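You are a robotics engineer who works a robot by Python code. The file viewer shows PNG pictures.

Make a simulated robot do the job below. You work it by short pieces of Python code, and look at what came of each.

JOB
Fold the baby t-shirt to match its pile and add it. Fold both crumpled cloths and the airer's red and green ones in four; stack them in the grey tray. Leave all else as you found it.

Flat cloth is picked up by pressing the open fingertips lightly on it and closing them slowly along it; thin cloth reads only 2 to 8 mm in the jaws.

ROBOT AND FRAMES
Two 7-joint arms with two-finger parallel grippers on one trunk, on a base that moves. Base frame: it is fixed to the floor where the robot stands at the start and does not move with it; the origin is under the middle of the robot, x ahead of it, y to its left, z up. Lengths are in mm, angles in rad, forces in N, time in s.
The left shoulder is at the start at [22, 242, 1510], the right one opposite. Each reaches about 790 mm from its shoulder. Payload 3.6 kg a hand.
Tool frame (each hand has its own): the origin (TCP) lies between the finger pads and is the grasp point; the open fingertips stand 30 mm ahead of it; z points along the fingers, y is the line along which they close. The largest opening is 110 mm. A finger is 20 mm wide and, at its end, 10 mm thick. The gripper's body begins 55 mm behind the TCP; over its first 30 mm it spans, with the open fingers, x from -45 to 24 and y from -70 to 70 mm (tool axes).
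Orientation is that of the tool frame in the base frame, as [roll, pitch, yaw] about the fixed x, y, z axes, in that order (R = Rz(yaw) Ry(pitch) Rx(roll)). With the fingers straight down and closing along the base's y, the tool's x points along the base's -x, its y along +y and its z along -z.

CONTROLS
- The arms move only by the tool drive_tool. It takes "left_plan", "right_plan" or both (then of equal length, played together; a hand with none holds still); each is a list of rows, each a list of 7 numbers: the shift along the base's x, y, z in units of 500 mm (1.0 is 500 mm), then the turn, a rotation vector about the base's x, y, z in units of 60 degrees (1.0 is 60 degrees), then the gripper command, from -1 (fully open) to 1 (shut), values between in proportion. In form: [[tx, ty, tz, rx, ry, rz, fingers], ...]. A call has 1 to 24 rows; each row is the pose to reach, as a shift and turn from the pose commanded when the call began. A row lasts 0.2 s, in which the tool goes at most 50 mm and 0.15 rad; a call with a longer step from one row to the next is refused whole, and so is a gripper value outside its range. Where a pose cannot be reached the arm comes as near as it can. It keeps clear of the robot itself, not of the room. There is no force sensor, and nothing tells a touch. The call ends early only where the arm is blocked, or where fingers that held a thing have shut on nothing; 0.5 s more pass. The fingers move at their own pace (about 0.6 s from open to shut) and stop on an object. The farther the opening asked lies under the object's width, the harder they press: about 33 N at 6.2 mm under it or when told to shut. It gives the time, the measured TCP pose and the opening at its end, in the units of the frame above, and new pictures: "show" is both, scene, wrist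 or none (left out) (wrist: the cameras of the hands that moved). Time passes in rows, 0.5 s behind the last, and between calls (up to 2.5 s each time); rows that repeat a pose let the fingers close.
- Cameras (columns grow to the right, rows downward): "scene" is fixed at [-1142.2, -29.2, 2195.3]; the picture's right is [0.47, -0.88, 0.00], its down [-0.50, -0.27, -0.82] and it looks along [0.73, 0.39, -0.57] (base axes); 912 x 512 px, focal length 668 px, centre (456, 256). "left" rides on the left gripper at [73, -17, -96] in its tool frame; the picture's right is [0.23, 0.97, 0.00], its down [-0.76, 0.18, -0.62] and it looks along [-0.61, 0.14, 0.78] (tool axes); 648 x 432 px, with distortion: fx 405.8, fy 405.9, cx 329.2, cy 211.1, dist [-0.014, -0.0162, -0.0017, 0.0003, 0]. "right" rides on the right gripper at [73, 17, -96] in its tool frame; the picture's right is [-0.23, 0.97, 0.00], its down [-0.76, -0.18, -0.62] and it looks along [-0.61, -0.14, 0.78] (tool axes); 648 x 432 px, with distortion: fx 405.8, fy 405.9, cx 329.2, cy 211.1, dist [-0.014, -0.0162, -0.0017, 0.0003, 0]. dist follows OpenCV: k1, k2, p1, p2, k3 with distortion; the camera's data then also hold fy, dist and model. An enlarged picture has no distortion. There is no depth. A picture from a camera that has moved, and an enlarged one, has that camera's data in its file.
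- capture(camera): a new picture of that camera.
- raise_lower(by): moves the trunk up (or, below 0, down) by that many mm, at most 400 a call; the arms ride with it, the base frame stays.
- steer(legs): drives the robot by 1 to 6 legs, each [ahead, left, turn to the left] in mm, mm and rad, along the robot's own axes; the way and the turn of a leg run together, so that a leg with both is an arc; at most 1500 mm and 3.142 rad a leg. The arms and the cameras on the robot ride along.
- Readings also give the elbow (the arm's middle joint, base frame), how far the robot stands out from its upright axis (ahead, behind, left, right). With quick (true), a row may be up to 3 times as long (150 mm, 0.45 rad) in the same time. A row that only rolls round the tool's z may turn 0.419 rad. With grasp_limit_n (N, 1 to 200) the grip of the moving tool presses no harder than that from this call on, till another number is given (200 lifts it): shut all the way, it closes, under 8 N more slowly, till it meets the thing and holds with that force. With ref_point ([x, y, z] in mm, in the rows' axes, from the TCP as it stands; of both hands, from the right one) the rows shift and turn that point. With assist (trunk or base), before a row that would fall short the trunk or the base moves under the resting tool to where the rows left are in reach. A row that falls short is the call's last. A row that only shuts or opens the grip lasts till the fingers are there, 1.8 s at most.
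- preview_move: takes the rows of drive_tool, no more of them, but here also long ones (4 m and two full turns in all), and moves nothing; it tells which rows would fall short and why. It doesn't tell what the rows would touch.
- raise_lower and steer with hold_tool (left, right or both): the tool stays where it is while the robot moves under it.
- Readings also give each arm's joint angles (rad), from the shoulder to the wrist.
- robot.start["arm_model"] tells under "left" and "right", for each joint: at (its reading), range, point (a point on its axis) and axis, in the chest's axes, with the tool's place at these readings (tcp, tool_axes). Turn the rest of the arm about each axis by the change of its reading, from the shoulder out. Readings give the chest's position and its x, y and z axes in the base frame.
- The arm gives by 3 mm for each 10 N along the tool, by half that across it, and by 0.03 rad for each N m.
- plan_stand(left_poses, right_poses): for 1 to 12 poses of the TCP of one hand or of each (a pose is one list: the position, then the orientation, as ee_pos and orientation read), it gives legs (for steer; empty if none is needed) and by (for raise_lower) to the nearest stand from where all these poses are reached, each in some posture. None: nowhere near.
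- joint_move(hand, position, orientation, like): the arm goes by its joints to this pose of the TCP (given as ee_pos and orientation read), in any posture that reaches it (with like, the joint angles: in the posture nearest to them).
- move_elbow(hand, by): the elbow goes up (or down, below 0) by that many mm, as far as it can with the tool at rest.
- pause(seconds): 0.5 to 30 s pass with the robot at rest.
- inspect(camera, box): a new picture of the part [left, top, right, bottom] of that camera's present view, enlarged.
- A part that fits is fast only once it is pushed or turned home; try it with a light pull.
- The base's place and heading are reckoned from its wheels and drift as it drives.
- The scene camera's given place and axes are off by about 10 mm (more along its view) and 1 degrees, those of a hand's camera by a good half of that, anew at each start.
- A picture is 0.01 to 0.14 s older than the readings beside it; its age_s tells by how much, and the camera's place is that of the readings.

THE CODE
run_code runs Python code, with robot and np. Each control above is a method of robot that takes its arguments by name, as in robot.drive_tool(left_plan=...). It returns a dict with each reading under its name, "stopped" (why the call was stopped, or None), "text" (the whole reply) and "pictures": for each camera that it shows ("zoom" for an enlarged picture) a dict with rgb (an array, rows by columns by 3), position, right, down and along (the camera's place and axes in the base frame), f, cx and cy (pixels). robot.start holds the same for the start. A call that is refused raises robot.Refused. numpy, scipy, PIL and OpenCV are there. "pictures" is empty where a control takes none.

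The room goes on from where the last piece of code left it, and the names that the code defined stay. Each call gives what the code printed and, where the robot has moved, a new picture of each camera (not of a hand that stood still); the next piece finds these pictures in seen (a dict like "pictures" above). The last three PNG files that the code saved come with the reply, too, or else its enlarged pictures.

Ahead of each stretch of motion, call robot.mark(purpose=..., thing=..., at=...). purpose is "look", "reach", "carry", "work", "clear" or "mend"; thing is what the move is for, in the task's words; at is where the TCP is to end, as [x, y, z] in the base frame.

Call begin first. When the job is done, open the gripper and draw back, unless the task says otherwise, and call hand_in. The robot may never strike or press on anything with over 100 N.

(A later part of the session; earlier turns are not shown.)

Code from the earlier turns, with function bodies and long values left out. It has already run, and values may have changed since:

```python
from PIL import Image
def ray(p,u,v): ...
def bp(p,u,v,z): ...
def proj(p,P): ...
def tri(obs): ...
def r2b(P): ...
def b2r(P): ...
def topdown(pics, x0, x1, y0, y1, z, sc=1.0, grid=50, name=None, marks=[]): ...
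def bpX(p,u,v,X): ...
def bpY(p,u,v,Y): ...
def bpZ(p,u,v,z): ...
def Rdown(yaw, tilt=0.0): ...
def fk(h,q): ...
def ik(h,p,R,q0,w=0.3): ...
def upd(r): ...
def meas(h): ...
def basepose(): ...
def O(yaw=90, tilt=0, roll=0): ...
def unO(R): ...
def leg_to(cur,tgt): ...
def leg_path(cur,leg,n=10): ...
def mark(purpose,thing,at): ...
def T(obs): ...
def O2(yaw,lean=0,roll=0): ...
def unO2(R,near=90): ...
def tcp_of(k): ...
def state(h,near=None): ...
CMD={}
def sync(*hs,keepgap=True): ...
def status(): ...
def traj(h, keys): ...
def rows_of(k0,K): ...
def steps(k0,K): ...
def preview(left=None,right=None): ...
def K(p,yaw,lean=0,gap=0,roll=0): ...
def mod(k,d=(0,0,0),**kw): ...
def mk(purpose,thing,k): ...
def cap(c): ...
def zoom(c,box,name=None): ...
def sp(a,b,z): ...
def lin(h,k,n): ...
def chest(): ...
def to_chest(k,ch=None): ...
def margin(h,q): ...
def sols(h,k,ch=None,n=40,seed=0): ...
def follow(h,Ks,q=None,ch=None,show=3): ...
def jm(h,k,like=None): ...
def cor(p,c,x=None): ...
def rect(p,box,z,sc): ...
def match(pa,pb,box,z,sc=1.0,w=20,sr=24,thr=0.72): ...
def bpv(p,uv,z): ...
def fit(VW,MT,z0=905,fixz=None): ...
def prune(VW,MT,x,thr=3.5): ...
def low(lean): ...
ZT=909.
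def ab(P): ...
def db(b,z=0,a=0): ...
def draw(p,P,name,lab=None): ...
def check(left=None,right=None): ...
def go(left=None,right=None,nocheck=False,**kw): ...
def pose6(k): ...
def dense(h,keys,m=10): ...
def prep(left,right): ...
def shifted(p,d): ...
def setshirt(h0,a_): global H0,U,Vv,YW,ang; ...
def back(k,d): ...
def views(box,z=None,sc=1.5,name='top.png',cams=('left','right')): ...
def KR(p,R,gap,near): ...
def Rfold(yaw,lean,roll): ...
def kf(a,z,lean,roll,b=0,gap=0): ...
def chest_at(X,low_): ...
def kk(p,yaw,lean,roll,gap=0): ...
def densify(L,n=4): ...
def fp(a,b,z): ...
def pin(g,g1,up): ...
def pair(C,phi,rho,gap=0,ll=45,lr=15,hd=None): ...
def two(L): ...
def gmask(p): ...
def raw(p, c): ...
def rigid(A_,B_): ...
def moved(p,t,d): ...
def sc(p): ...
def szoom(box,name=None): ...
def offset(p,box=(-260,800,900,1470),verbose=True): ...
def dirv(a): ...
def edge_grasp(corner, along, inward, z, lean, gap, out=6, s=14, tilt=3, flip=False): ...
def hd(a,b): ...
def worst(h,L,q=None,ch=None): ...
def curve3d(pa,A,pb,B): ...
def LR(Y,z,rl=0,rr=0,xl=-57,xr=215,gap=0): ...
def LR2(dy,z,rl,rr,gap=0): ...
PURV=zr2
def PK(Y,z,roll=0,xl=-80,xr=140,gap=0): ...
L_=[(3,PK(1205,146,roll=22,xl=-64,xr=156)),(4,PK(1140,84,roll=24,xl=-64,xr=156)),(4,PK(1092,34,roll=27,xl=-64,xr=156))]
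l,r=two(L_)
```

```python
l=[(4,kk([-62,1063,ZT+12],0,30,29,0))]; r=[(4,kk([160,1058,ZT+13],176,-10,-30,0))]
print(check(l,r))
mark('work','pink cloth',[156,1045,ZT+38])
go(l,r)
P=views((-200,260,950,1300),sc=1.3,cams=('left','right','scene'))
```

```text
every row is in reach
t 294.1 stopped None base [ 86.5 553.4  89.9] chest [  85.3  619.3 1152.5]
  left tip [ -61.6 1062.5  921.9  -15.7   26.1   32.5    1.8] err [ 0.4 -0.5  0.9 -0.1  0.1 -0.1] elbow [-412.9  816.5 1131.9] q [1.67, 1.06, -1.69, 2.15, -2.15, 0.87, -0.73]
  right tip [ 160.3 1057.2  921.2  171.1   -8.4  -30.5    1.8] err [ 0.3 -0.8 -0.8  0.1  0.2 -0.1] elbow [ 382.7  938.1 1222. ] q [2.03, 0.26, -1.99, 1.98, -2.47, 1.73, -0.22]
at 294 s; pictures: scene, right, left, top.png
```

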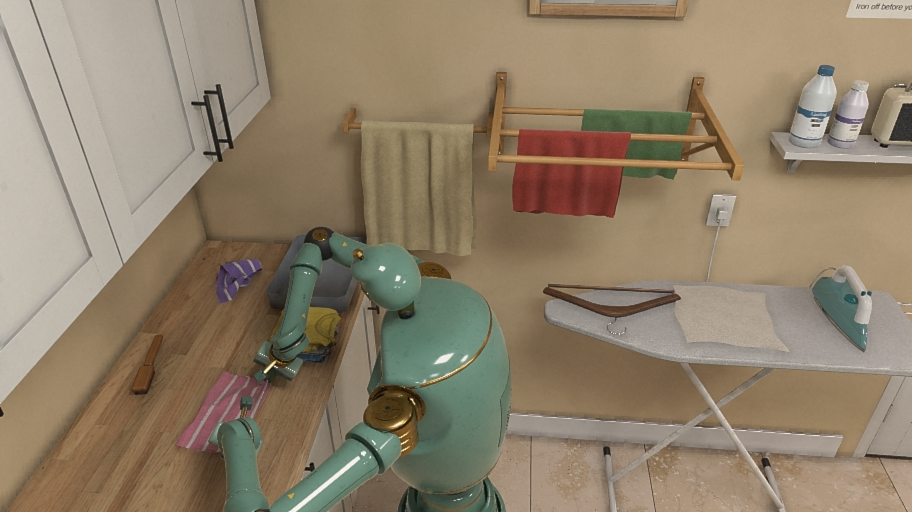

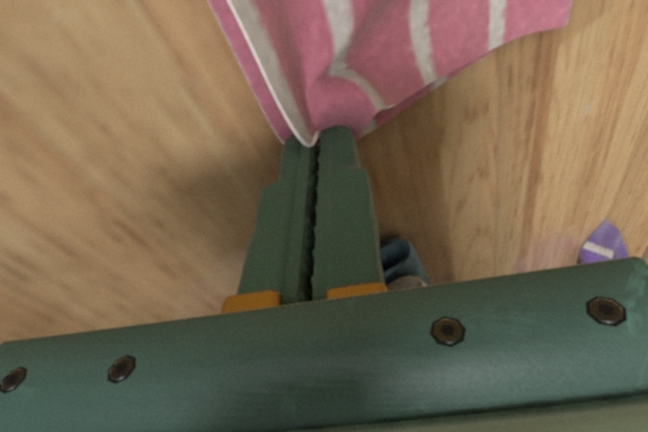

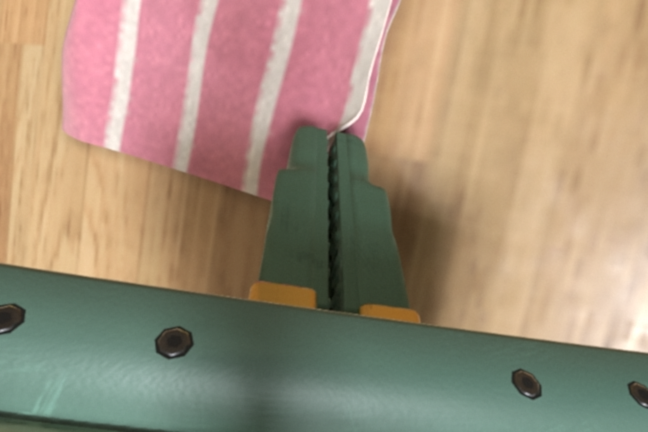

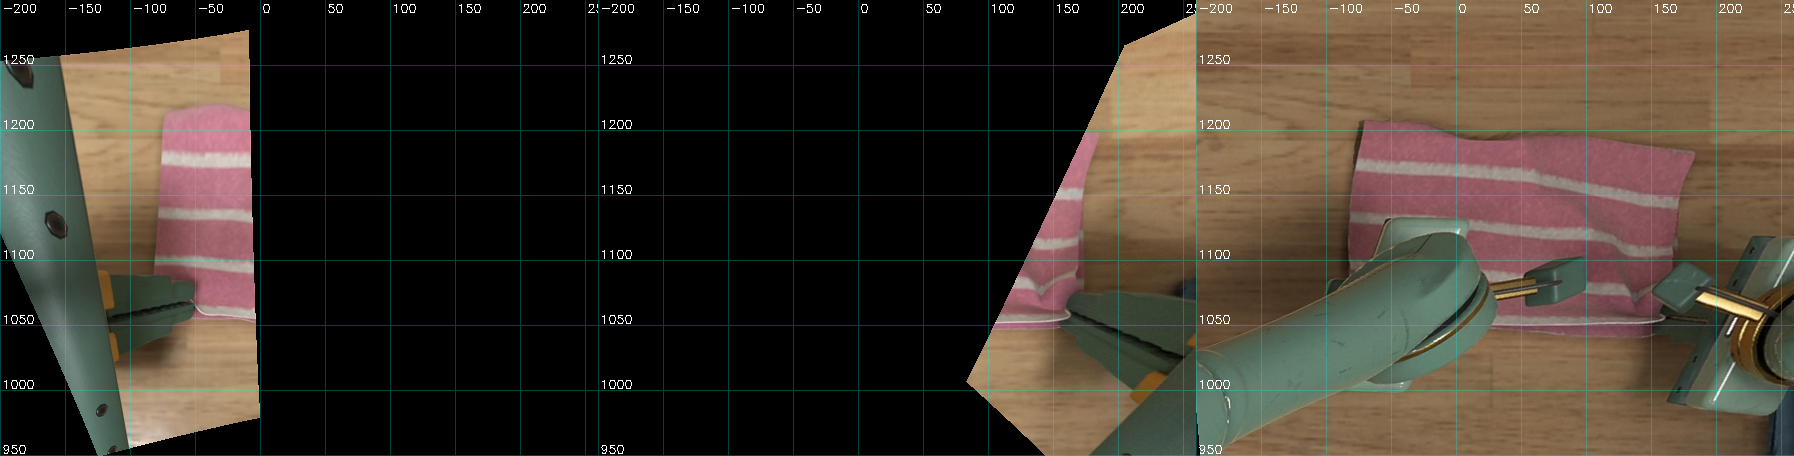

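```python
l0=CMD['left'].copy(); r0=CMD['right'].copy()
l1=mod(l0,(0,-1,1),gap=16); r1=mod(r0,(0,-1,1),gap=16)
l2=back(l1,45); r2=back(r1,45)
l3=K([-230,1030,ZT+150],0,25,16,0); 
r3=K([48,1105,ZT+110],90,20,34,0)
l=[(3,l1),(3,l2),(12,l3)]; r=[(3,r1),(3,r2),(12,r3)]
print(check(l,r))
mark('clear','pink cloth',[48,1095,ZT+138])
go(l,r)
P=views((-200,260,950,1300),sc=1.3,cams=('left','right','scene'))
```

```text
every row is in reach
t 303.8 stopped None base [ 86.5 553.4  89.9] chest [  85.4  618.8 1154.5]
  left tip [-229.9 1029.9 1059.1   -0.    25.1   -0.2   15.3] err [ 0.1 -0.1  0.1 -0.   0.1 -0.2] elbow [-436.4  771.  1194.1] q [2.08, 1.2, -1.65, 1.7, -1.65, 1.9, -1.63]
  right tip [  49.  1104.3 1018.3   90.    20.2   -0.1   34.3] err [ 1.  -0.7 -0.7  0.   0.2 -0.1] elbow [ 325.8  947.1 1201. ] q [1.91, 0.09, -1.53, 1.47, -2.39, 1.92, 0.76]
at 304 s; pictures: scene, right, left, top.png
```

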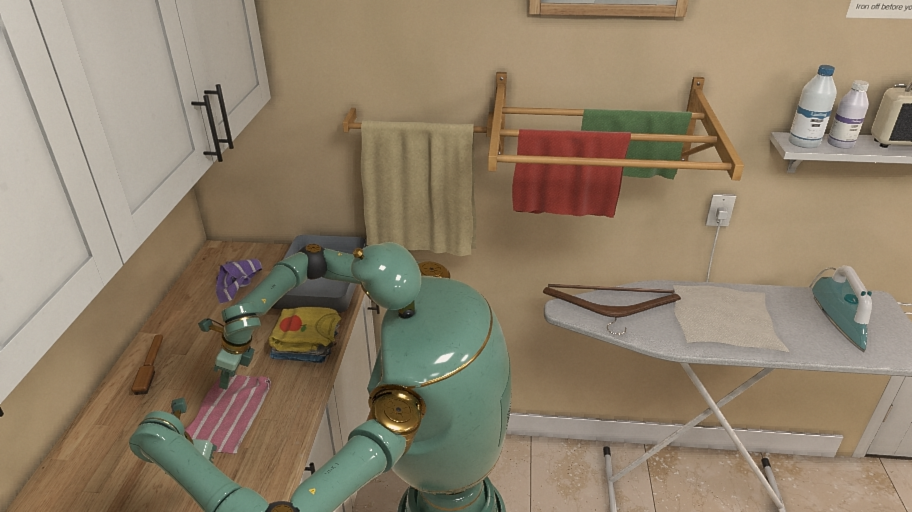

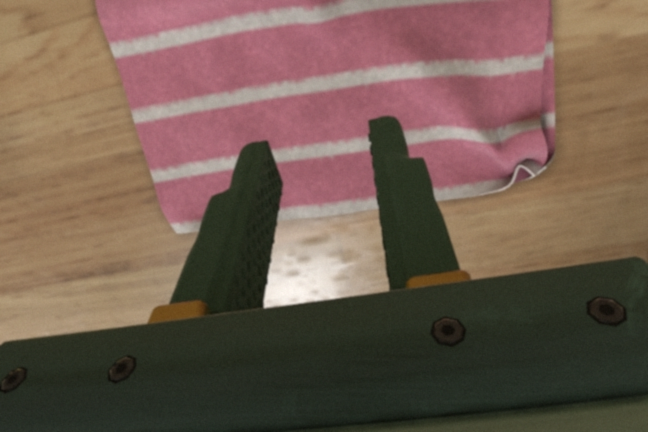

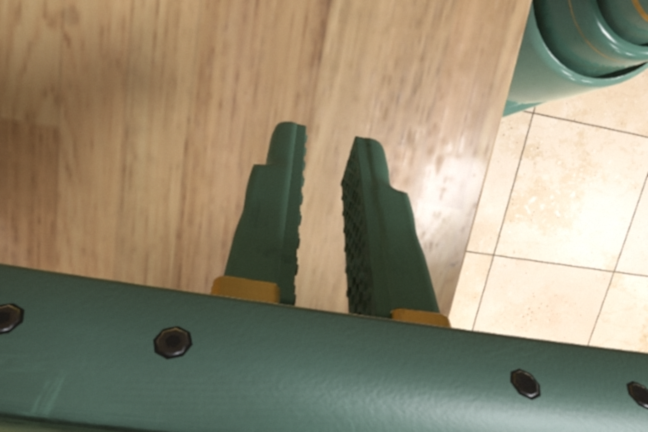

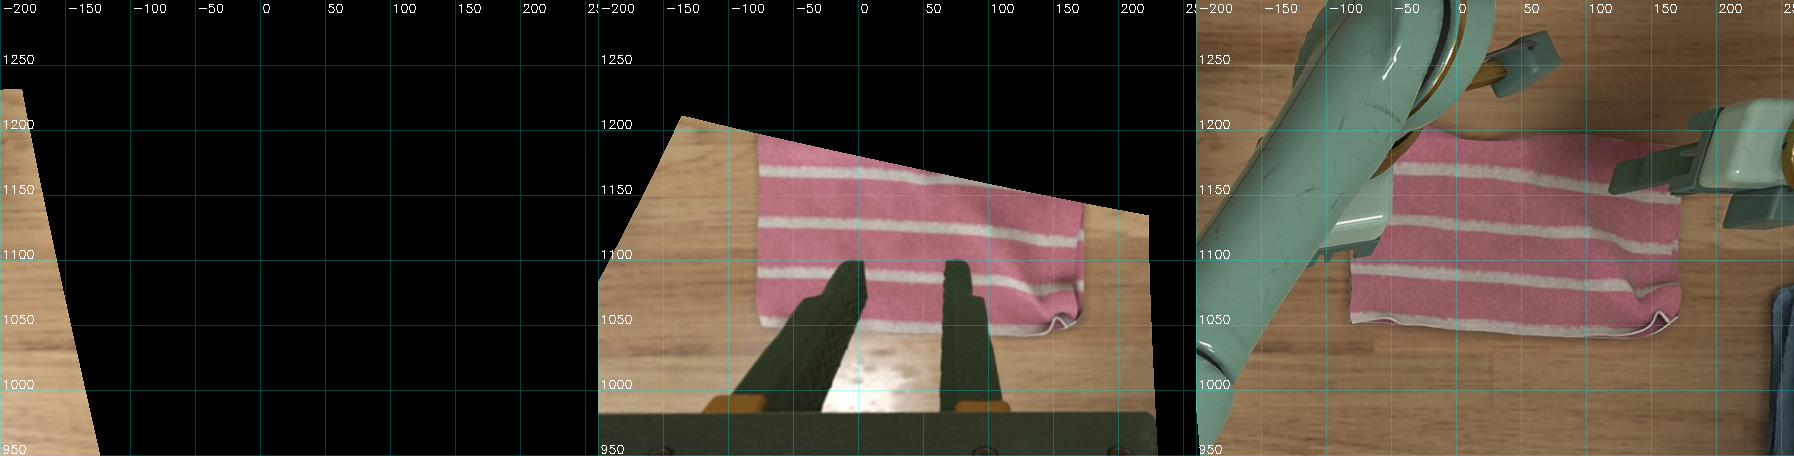

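```python
a=zoom('right',[420,70,600,210],'a.png'); c=szoom([180,360,290,460],'c.png')
P=views((-120,220,1000,1250),sc=2.5,cams=('right','scene'),z=ZT+5)
```

```text
at 304 s; pictures: a.png, c.png, top.png
```

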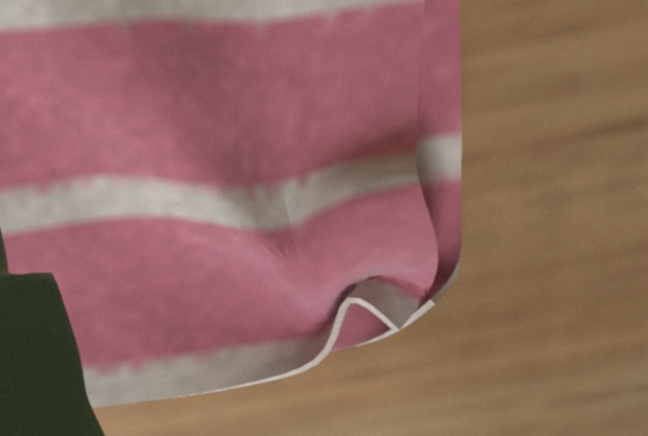

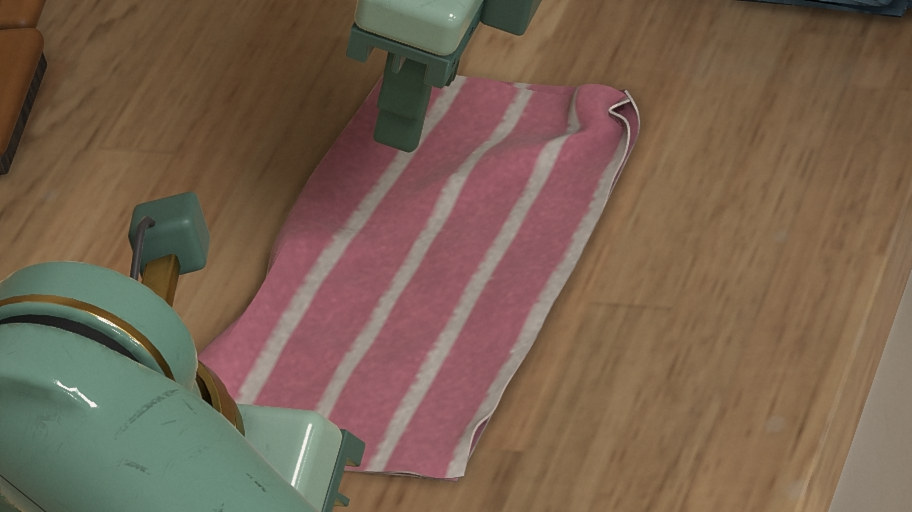

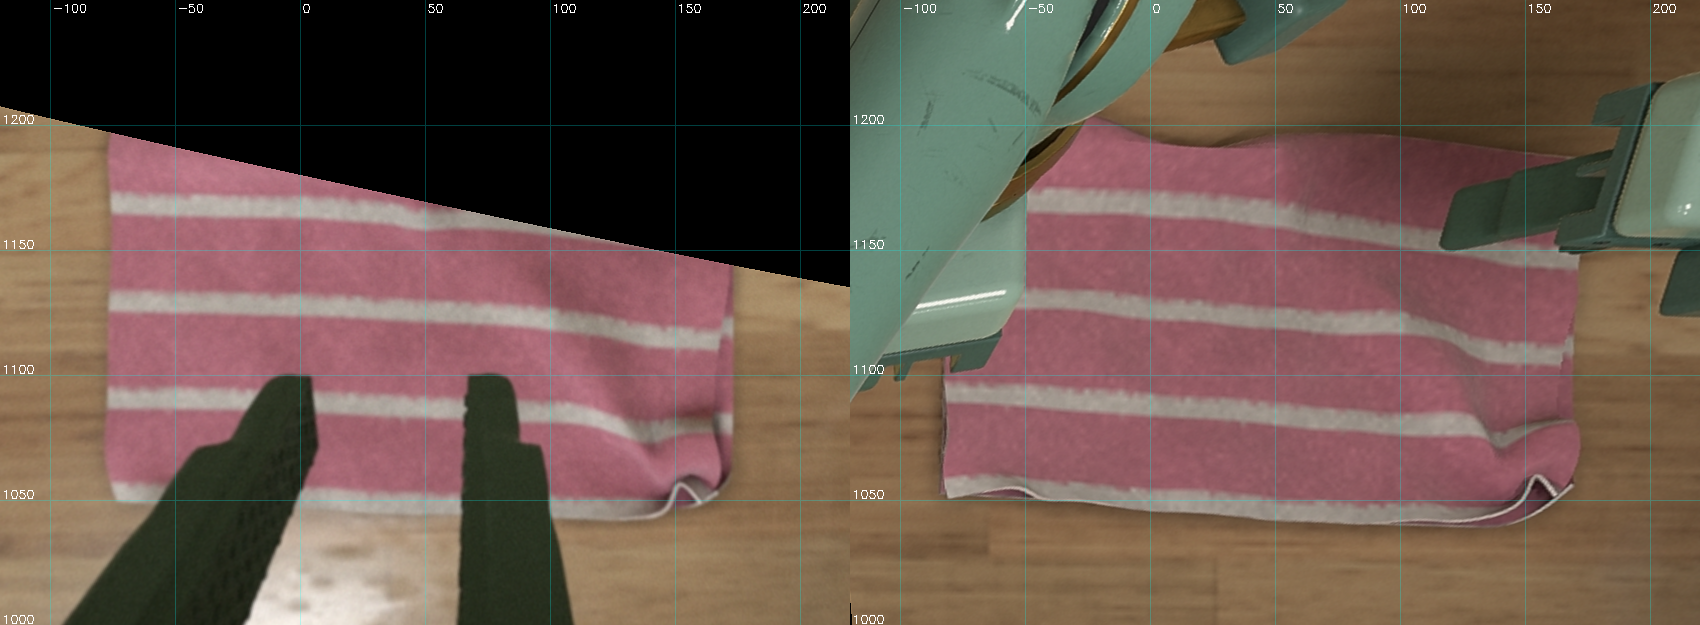

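```python
g=K([48,1126,ZT-2.5+low(20)],87,20,34,0)
mk('reach','pink cloth',g)
go(right=[(4,mod(g,(0,-3,25))),(4,g)])
mk('work','pink cloth',g)
go(right=[(6,mod(g,(0,0,0.5),gap=0)),(1,mod(g,(0,0,1.5),gap=0))])
```

```text
t 305.9 stopped None base [ 86.5 553.4  89.9] chest [  85.2  617.8 1154.5]
  left tip [-230.  1029.2 1059.2   -0.    25.1   -0.1   15.3] err [-0.  -0.8  0.2 -0.   0.1 -0.1] elbow [-436.4  771.  1194.1] q [2.08, 1.2, -1.65, 1.7, -1.65, 1.89, -1.63]
  right tip [  48.4 1124.9  913.1   87.    20.2    0.1   34.3] err [ 0.4 -1.1  3.2  0.   0.2  0.1] elbow [ 316.   950.2 1136. ] q [1.71, 0.06, -1.61, 1.38, -2.49, 1.75, 0.87]
t 308.5 stopped None base [ 86.5 553.4  89.9] chest [  85.2  618.3 1154.4]
  left tip [-230.1 1029.6 1059.2   -0.    25.1   -0.1   15.3] err [-0.1 -0.4  0.2 -0.   0.1 -0.1] elbow [-436.4  771.  1194.1] q [2.08, 1.2, -1.65, 1.7, -1.65, 1.89, -1.63]
  right tip [  48.3 1125.   913.2   87.1   20.5    0.2    2.9] err [ 0.3 -1.   1.8  0.1  0.5  0.2] elbow [ 317.4  950.7 1135.9] q [1.71, 0.06, -1.61, 1.39, -2.5, 1.75, 0.87]
at 309 s; pictures: scene, right
```

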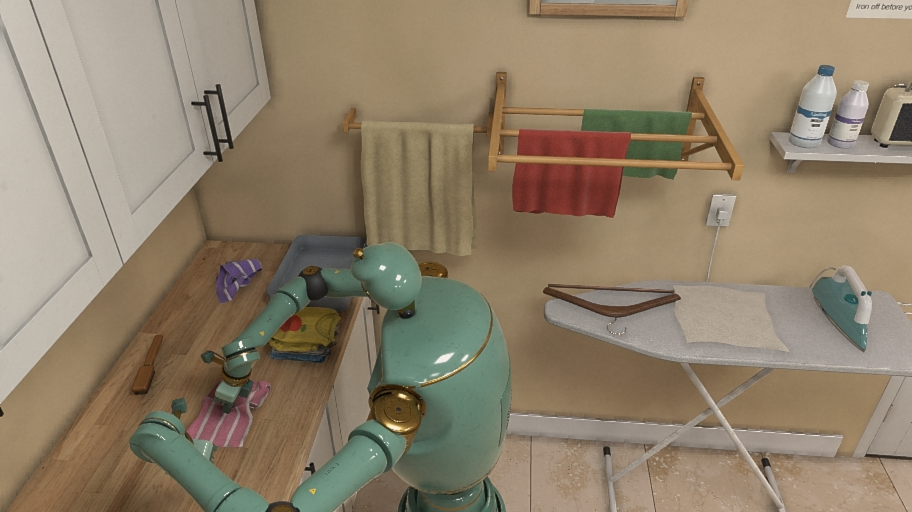

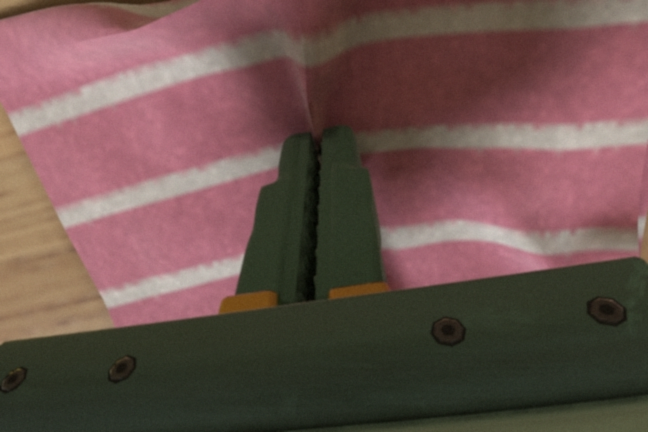

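```python
c=szoom([180,360,290,460],'c.png')
P=views((-120,220,1000,1250),sc=2.5,cams=('right','scene'),z=ZT+5)
```

```text
at 309 s; pictures: c.png, top.png
```

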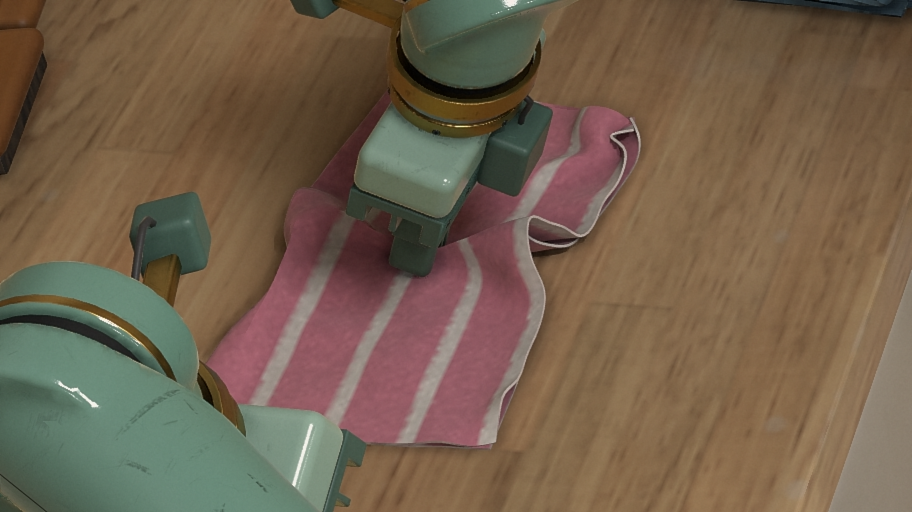

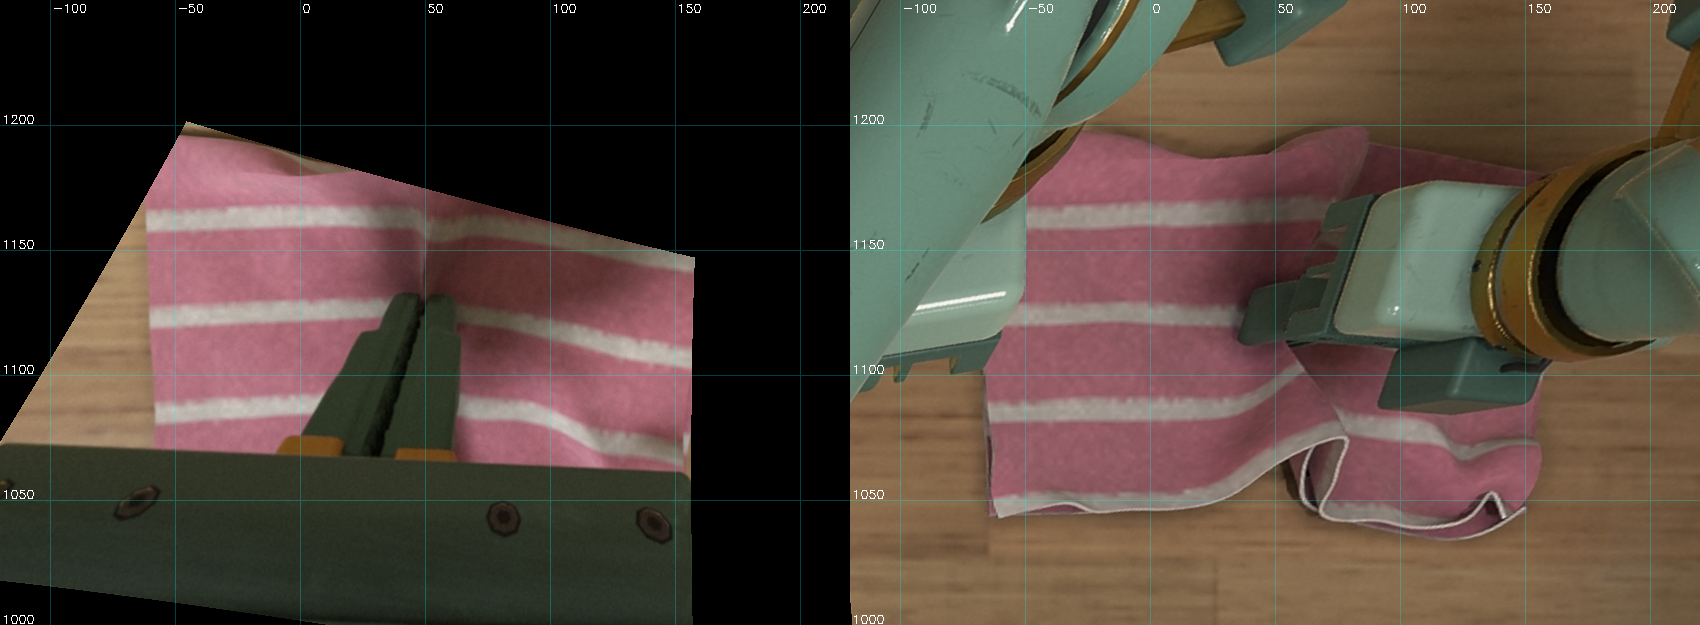

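```python
k1=K([48,1122,ZT+50],88,20,0,0); k2=K([55,1112,ZT+160],90,18,0,0)
mk('carry','pink cloth',k2)
go(right=[(4,k1),(5,k2)])
c=szoom([170,320,300,450],'c.png')
```

```text
t 310.9 stopped None base [ 86.5 553.4  89.9] chest [  85.2  619.1 1153.9]
  left tip [-230.  1030.  1059.1   -0.    25.1   -0.2   15.3] err [ 0.   0.   0.1 -0.   0.1 -0.2] elbow [-436.3  772.1 1194. ] q [2.08, 1.2, -1.65, 1.7, -1.65, 1.9, -1.63]
  right tip [  55.2 1110.8 1068.9   90.1   17.9   -0.3    2.6] err [ 0.2 -1.2 -0.1  0.1 -0.1 -0.3] elbow [ 321.7  940.2 1232.8] q [2.01, 0.07, -1.5, 1.35, -2.29, 1.99, 0.62]
at 312 s; pictures: scene, right, c.png
```

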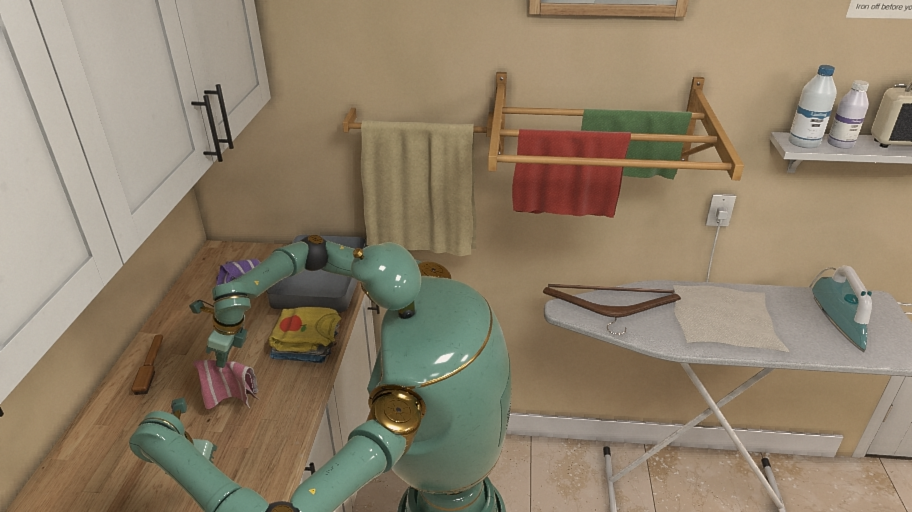

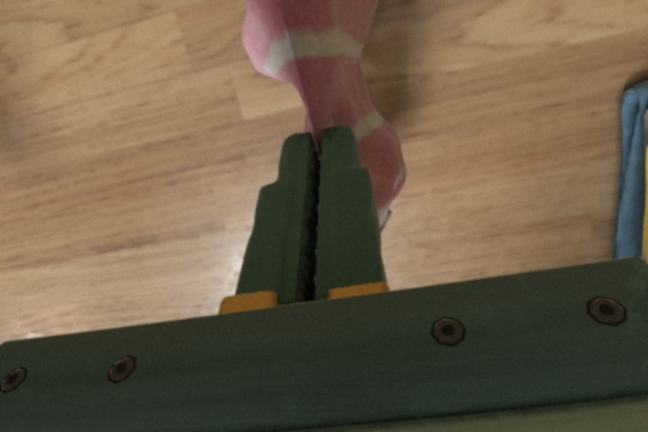

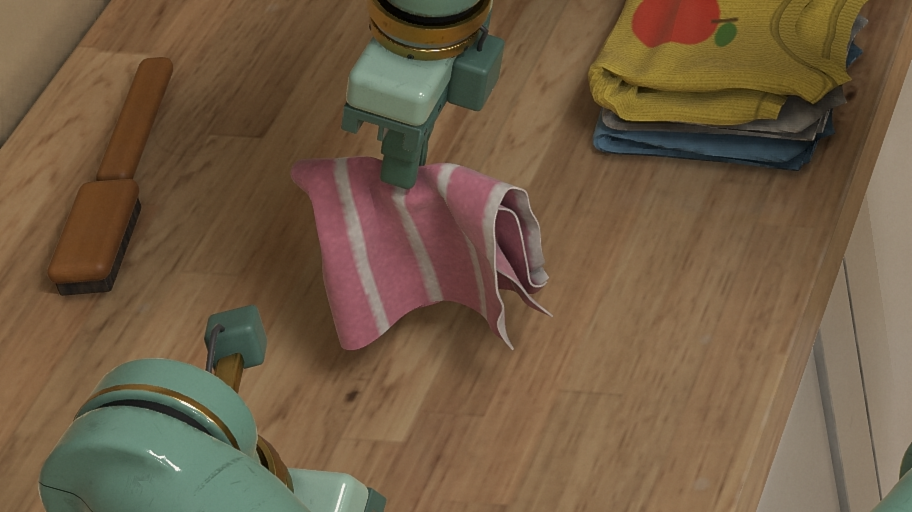

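```python
def TK(x,z,roll,y=1056,lean=18,gap=0): return kk([x,y,ZT+z],90,lean,roll,gap)
car=[(3,TK(130,200,0,1095)),(8,TK(480,212,0,1065)),(5,TK(700,200,-10)),(3,TK(748,160,-15)),(2,TK(746,132,-15))]
lay=[(2,TK(725,108,-15)),(3,TK(680,70,-16)),(3,TK(630,40,-18)),(4,TK(586,22,-18))]
print(check(right=car+lay)); print(worst('right',[CMD['right']]+[k for n,k in car+lay]))
```

```text
every row is in reach
(0, np.float64(0.39), np.float64(634.0))
at 313 s; pictures: scene
```

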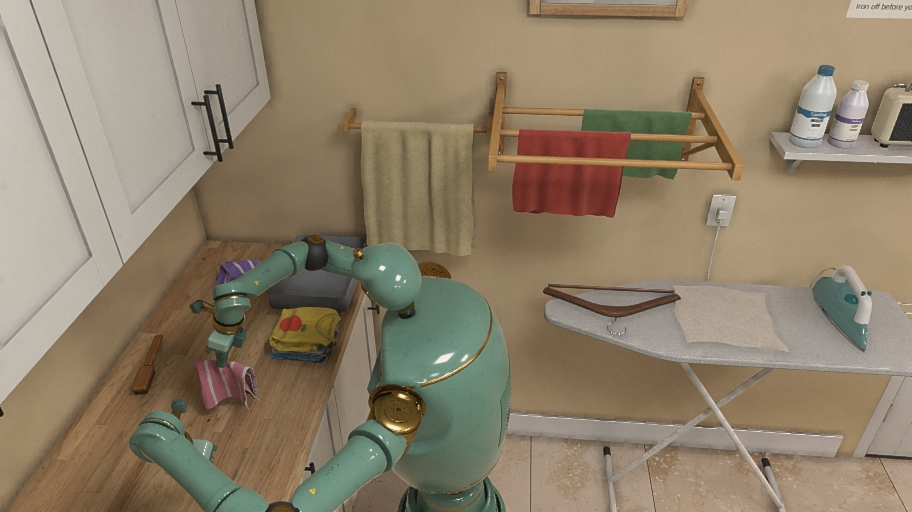

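```python
car=[(3,TK(130,205,0,1095)),(8,TK(480,218,0,1065)),(5,TK(700,208,-12)),(3,TK(762,175,-20)),(2,TK(760,146,-20))]
lay=[(2,TK(738,116,-19)),(3,TK(688,74,-18)),(3,TK(632,42,-16)),(4,TK(578,23,-15))]
print(worst('right',[CMD['right']]+[k for n,k in car+lay]))
mk('carry','pink cloth',lay[-1][1])
go(right=car+lay)
c=szoom([255,215,385,325],'c.png')
```

```text
(0, np.float64(0.41), np.float64(634.0))
t 321.5 stopped None base [ 86.5 553.4  89.9] chest [  85.7  618.9 1153.7]
  left tip [-229.6 1029.8 1059.3   -0.    25.1   -0.1   15.3] err [ 0.4 -0.2  0.3 -0.   0.1 -0.1] elbow [-436.3  772.1 1194. ] q [2.08, 1.2, -1.64, 1.7, -1.65, 1.9, -1.63]
  right tip [ 577.3 1055.2  931.6   94.8   17.4  -15.9    2.6] err [-0.7 -0.8 -0.4  0.   0.1 -0.2] elbow [ 629.4  718.5 1158.8] q [1.96, 1.4, -1.86, 1.89, -2.41, 1.58, 0.04]
at 321 s; pictures: scene, right, c.png
```

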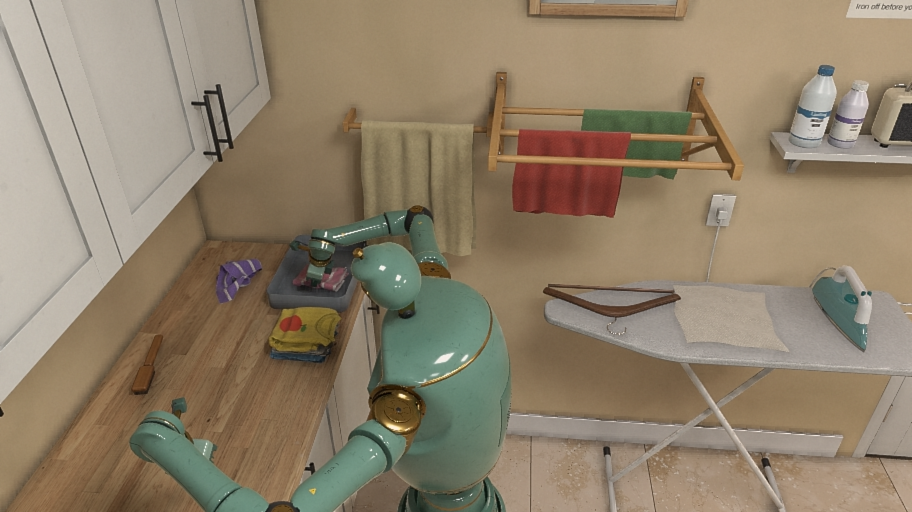

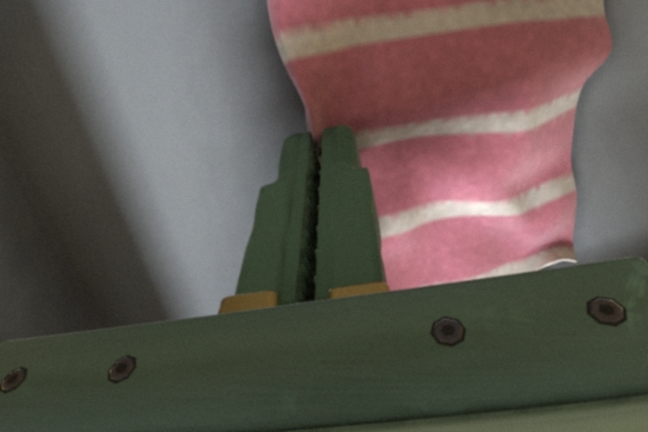

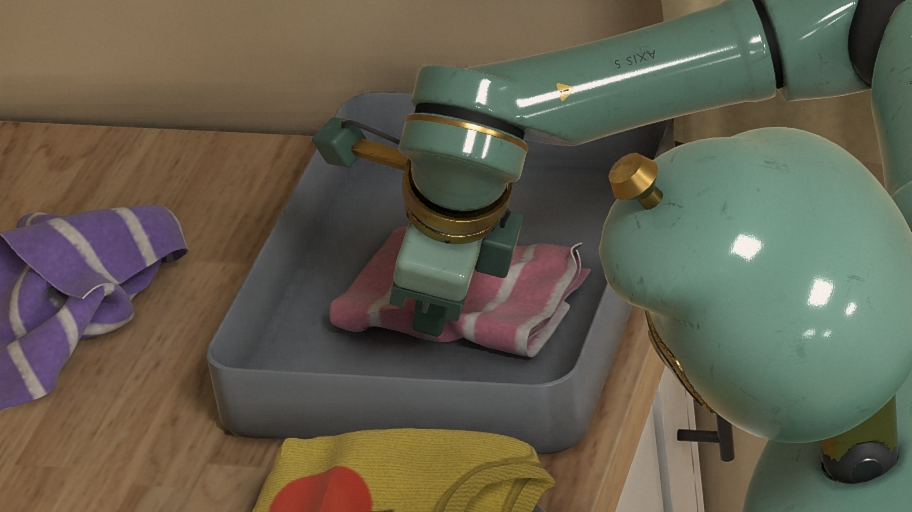

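```python
P=views((470,820,900,1200),sc=2,cams=('right','scene'),z=ZT+12)
ZP=szoom([200,245,280,310],'p.png')
Image.fromarray(PURV['rgb']).save('pv.png')
```

```text
at 321 s; pictures: top.png, p.png, pv.png
```

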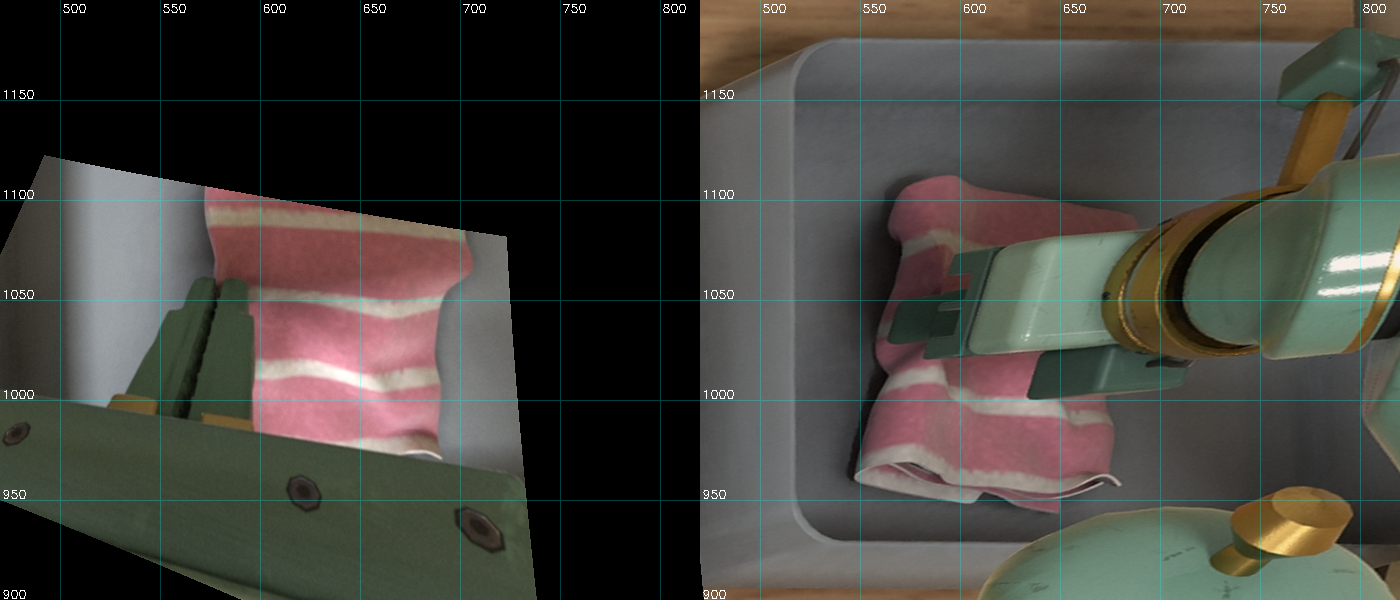

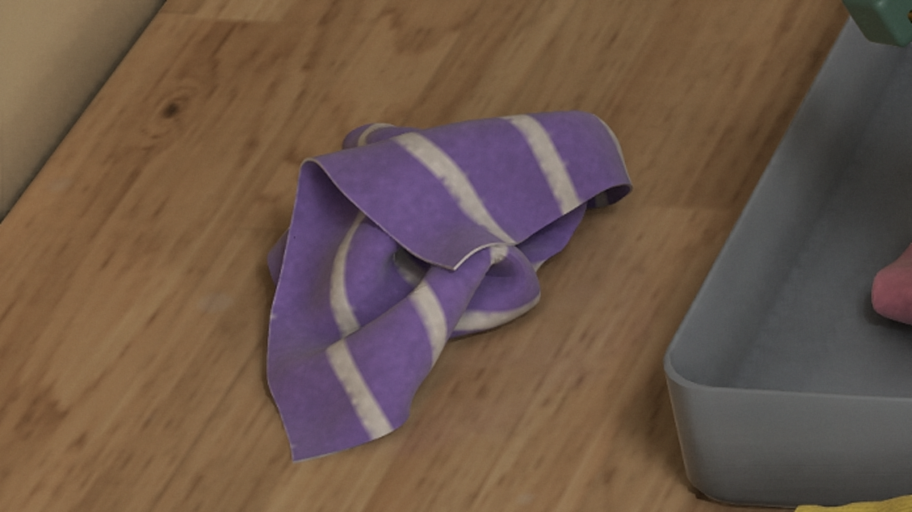

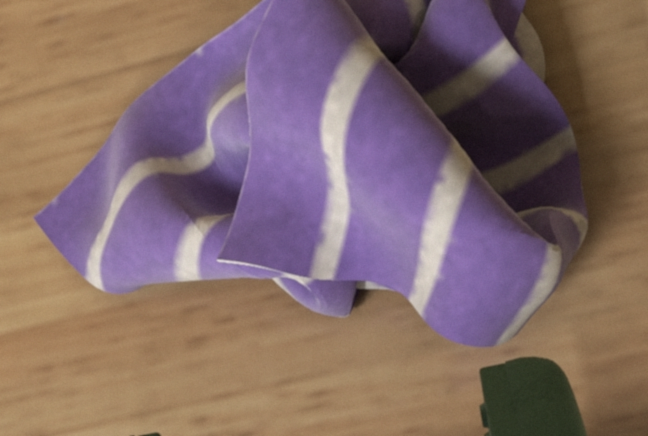

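```python
for nm,(a,b) in {'P1':((35,218),(293,461)),'P2':((218,260),(454,269))}.items():
    print(nm,T([(PURV,*a),(ZP,*b)]))
print(b2r(PURV['position']))
```

```text
(pa, A, pb, B)
P1 (array([ 469. , 1326.7,  910.1]), [0.7, 0.7])
P2 (array([ 542.9, 1282.7,  952.7]), [0.2, 0.2])
[ 615.1 1166.  1292. ]
at 321 s; pictures: none, as the robot has not moved
```

```python
Ea=curve3d(PURV,[(218,260),(235,225),(247,170),(247,90),(255,35),(268,0)],ZP,[(454,269),(420,257),(385,232),(350,200),(325,172),(308,160)])
Eb=curve3d(PURV,[(240,263),(270,269),(310,278),(360,281),(400,295),(440,335)],ZP,[(454,269),(475,250),(497,244),(515,243),(560,217),(600,190),(625,185)])
Ec=curve3d(PURV,[(35,218),(70,185),(100,150),(125,110),(200,50),(255,10)],ZP,[(293,461),(280,415),(267,380),(270,320),(285,250),(303,165)])
```

```text
(218, 260) [454. 269.] [ 542.9 1282.7  952.7] [0.2, 0.2]
(235, 225) [436.9 263. ] [ 549.7 1293.1  950. ] [0.0, 0.0]
(247, 170) [405.8 246.8] [ 556.7 1308.5  951.7] [0.1, 0.1]
(247, 90) [360.9 210. ] [ 562.7 1327.1  964. ] [0.1, 0.1]
(255, 35) [335.2 183.4] [ 569.  1338.7  971.7] [0.0, 0.0]
(268, 0) [320.8 169. ] [ 574.8 1346.5  974.1] [0.0, 0.0]
(240, 263) [467.9 256.4] [ 550.1 1279.7  954. ] [0.0, 0.0]
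(270, 269) [484.8 247.3] [ 559.  1276.4  952.3] [0.0, 0.0]
(310, 278) [506.  243.5] [ 570.2 1273.   946.3] [0.0, 0.0]
(360, 281) [527.9 235.6] [ 585.3 1270.8  939.5] [0.0, 0.0]
(400, 295) [555.  219.9] [ 597.3 1263.9  939.2] [0.1, 0.1]
(440, 335) [601.6 189.7] [ 608.1 1246.7  948. ] [0.0, 0.0]
(35, 218) [293. 461.] [ 469.  1326.7  910.1] [0.7, 0.7]
(70, 185) [288.1 443.7] [ 483.2 1336.2  906.9] [0.1, 0.1]
(100, 150) [279.6 413.9] [ 497.5 1344.9  909.9] [0.0, 0.0]
(125, 110) [267.5 381.4] [ 510.5 1354.2  915.3] [0.0, 0.0]
(200, 50) [270.2 318.9] [ 542.1 1365.   921.9] [0.0, 0.0]
(255, 10) [283.4 257.4] [ 565.1 1366.1  935.6] [0.0, 0.0]
at 321 s; pictures: none, as the robot has not moved
```

```python
r0=CMD['right'].copy()
r1=mod(r0,(-1,0,-3),gap=16); r2=back(r1,45)
hov=K([470,1295,ZT+65],80,35,30,0)
keys=[(3,r1),(3,r2),(4,K([535,1120,ZT+120],88,24,24,-5)),(7,hov)]
print(check(right=keys)); print(worst('right',[CMD['right']]+[k for n,k in keys]+[K([478,1335,ZT+4],80,35,30,0)]))
mk('clear','pink cloth',r2)
go(right=keys[:2]+[(3,K([545,1085,ZT+105],90,22,22,-8))])
mk('reach','purple cloth',hov)
go(right=[(8,hov)])
P=views((400,820,900,1420),sc=1.5,cams=('right','scene'),z=ZT+3)
c=szoom([255,215,385,325],'c.png')
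```

```text
every row is in reach
(0, np.float64(0.43), np.float64(632.0))
t 323.8 stopped None base [ 86.5 553.4  89.9] chest [  85.7  618.8 1153.7]
  left tip [-229.6 1029.7 1059.3   -0.    25.1   -0.1   15.3] err [ 0.4 -0.3  0.3 -0.   0.1 -0.1] elbow [-436.3  772.1 1194. ] q [2.08, 1.2, -1.64, 1.7, -1.65, 1.9, -1.63]
  right tip [ 544.5 1085.1 1013.8   90.1   22.    -7.9   21.8] err [-0.5  0.1 -0.2  0.1  0.   0.1] elbow [ 623.3  737.6 1176.9] q [2.05, 1.33, -1.71, 1.81, -2.29, 1.71, -0.01]
t 326.0 stopped None base [ 86.4 553.4  89.9] chest [  85.7  618.4 1153.7]
  left tip [-229.6 1029.8 1059.3   -0.    25.1   -0.1   15.3] err [ 0.4 -0.2  0.3 -0.   0.1 -0.1] elbow [-436.3  772.1 1194. ] q [2.08, 1.2, -1.65, 1.7, -1.65, 1.9, -1.63]
  right tip [ 469.8 1294.4  973.5   79.9   34.9    0.3   30.9] err [-0.2 -0.6 -0.5 -0.1 -0.1  0.3] elbow [ 515.7  887.6 1154.9] q [1.77, 0.74, -1.6, 1.07, -2.21, 1.22, 0.26]
at 326 s; pictures: scene, right, top.png, c.png
```

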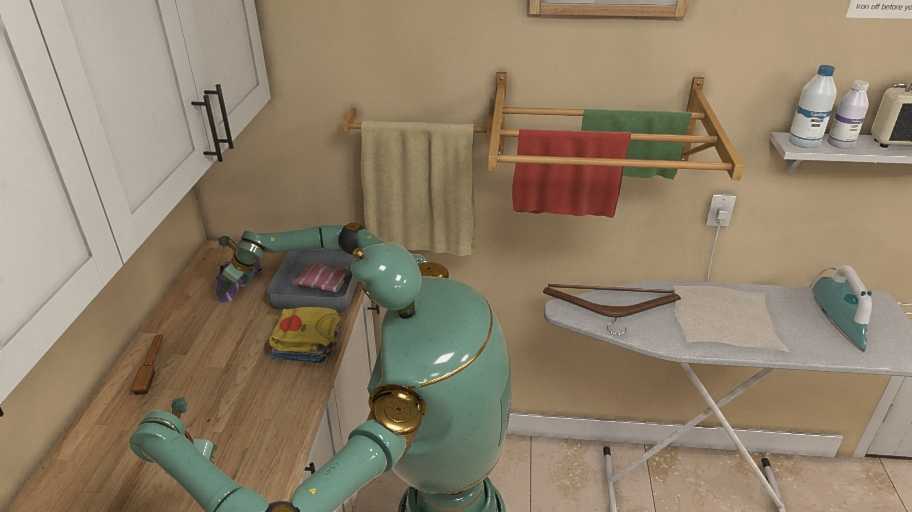

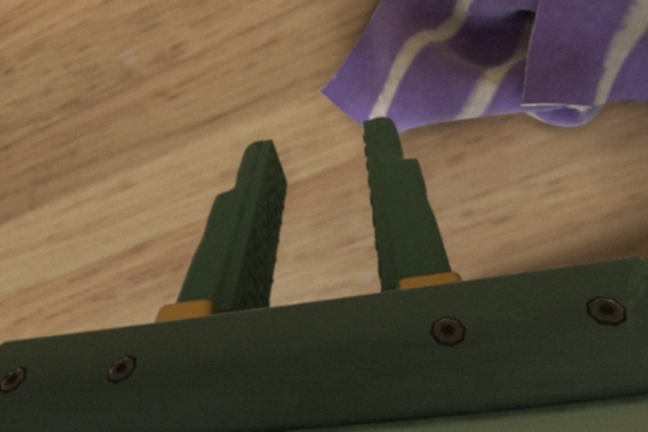

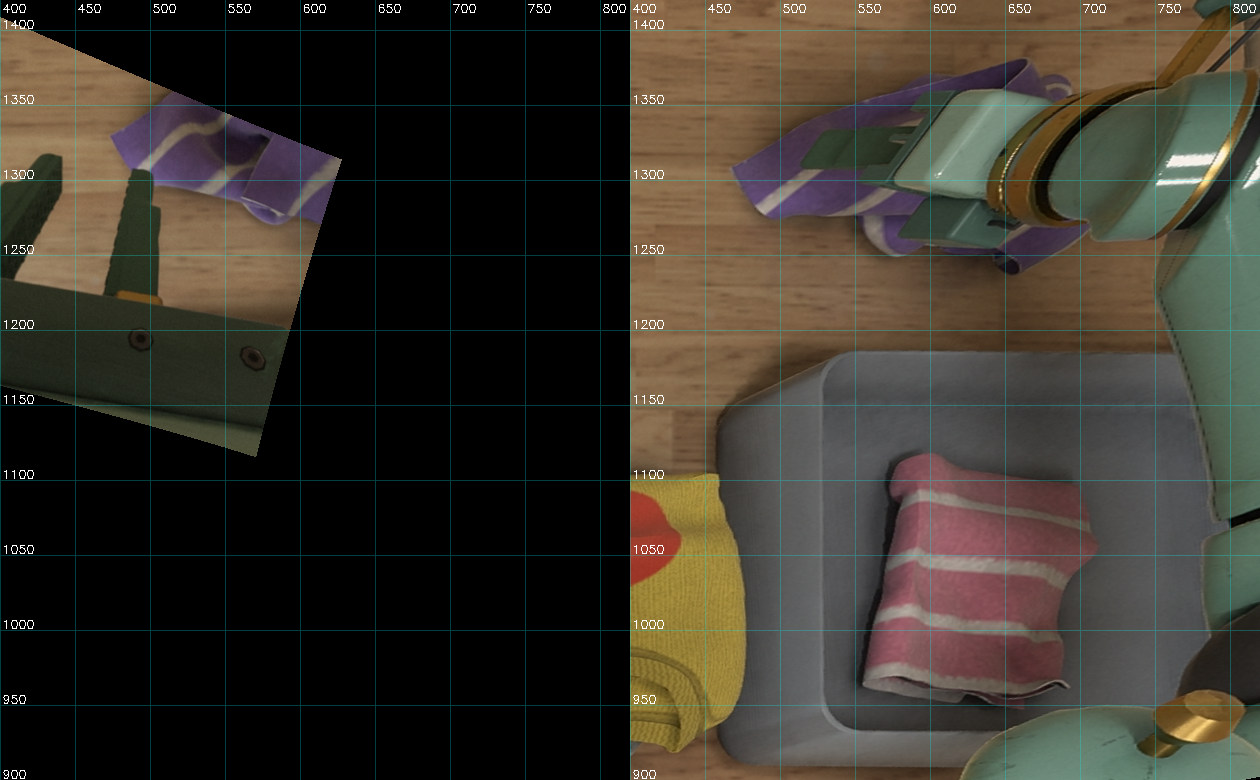

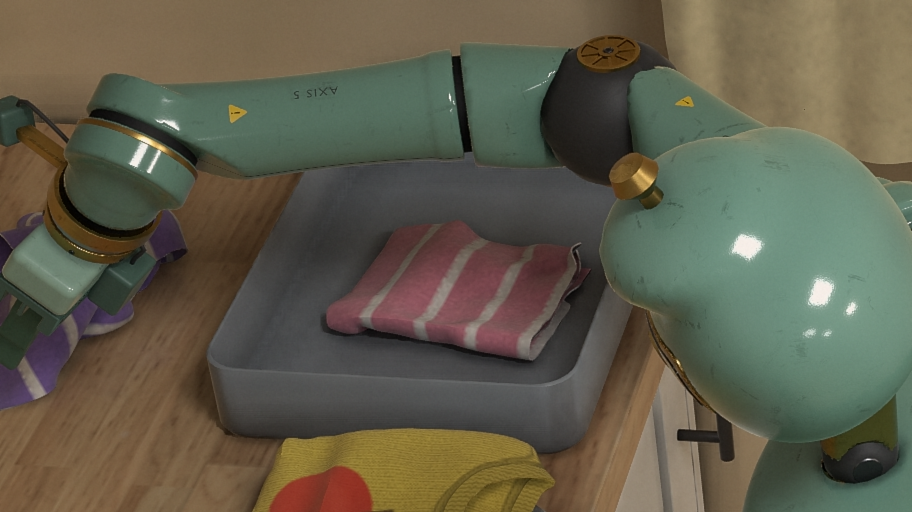

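```python
pr=cor(cap('right'),'right'); C=bpZ(pr,321,90,ZT+2); print(C)
g,n=edge_grasp(C,78,-1,ZT-2,35,36,out=6,s=0)
print(g,n)
print(check(right=[(3,mod(g,(0,-8,20))),(3,g)]))
mk('reach','purple cloth',g)
go(right=[(3,mod(g,(-1,-8,18))),(4,g)])
a=zoom('right',[200,20,470,200],'a.png')
```

```text
[ 473.4 1330.1  911. ]
[ 486.9 1335.7  912.7   80.1   34.9   -3.7   36. ] [ 1.  -0.2 -0. ]
every row is in reach
t 327.7 stopped None base [ 86.5 553.4  89.9] chest [  85.5  618.1 1153.8]
  left tip [-229.7 1029.6 1059.2   -0.1   25.1   -0.1   15.3] err [ 0.3 -0.4  0.2 -0.1  0.1 -0.1] elbow [-436.3  772.1 1194. ] q [2.08, 1.2, -1.65, 1.7, -1.65, 1.9, -1.63]
  right tip [ 486.8 1334.9  913.8   80.4   34.9   -3.9   36.9] err [-0.  -0.7  1.1  0.3 -0.1 -0.2] elbow [ 448.1  925.4 1122. ] q [1.65, 0.49, -1.57, 0.58, -2.14, 1.07, 0.1]
at 328 s; pictures: scene, right, a.png
```

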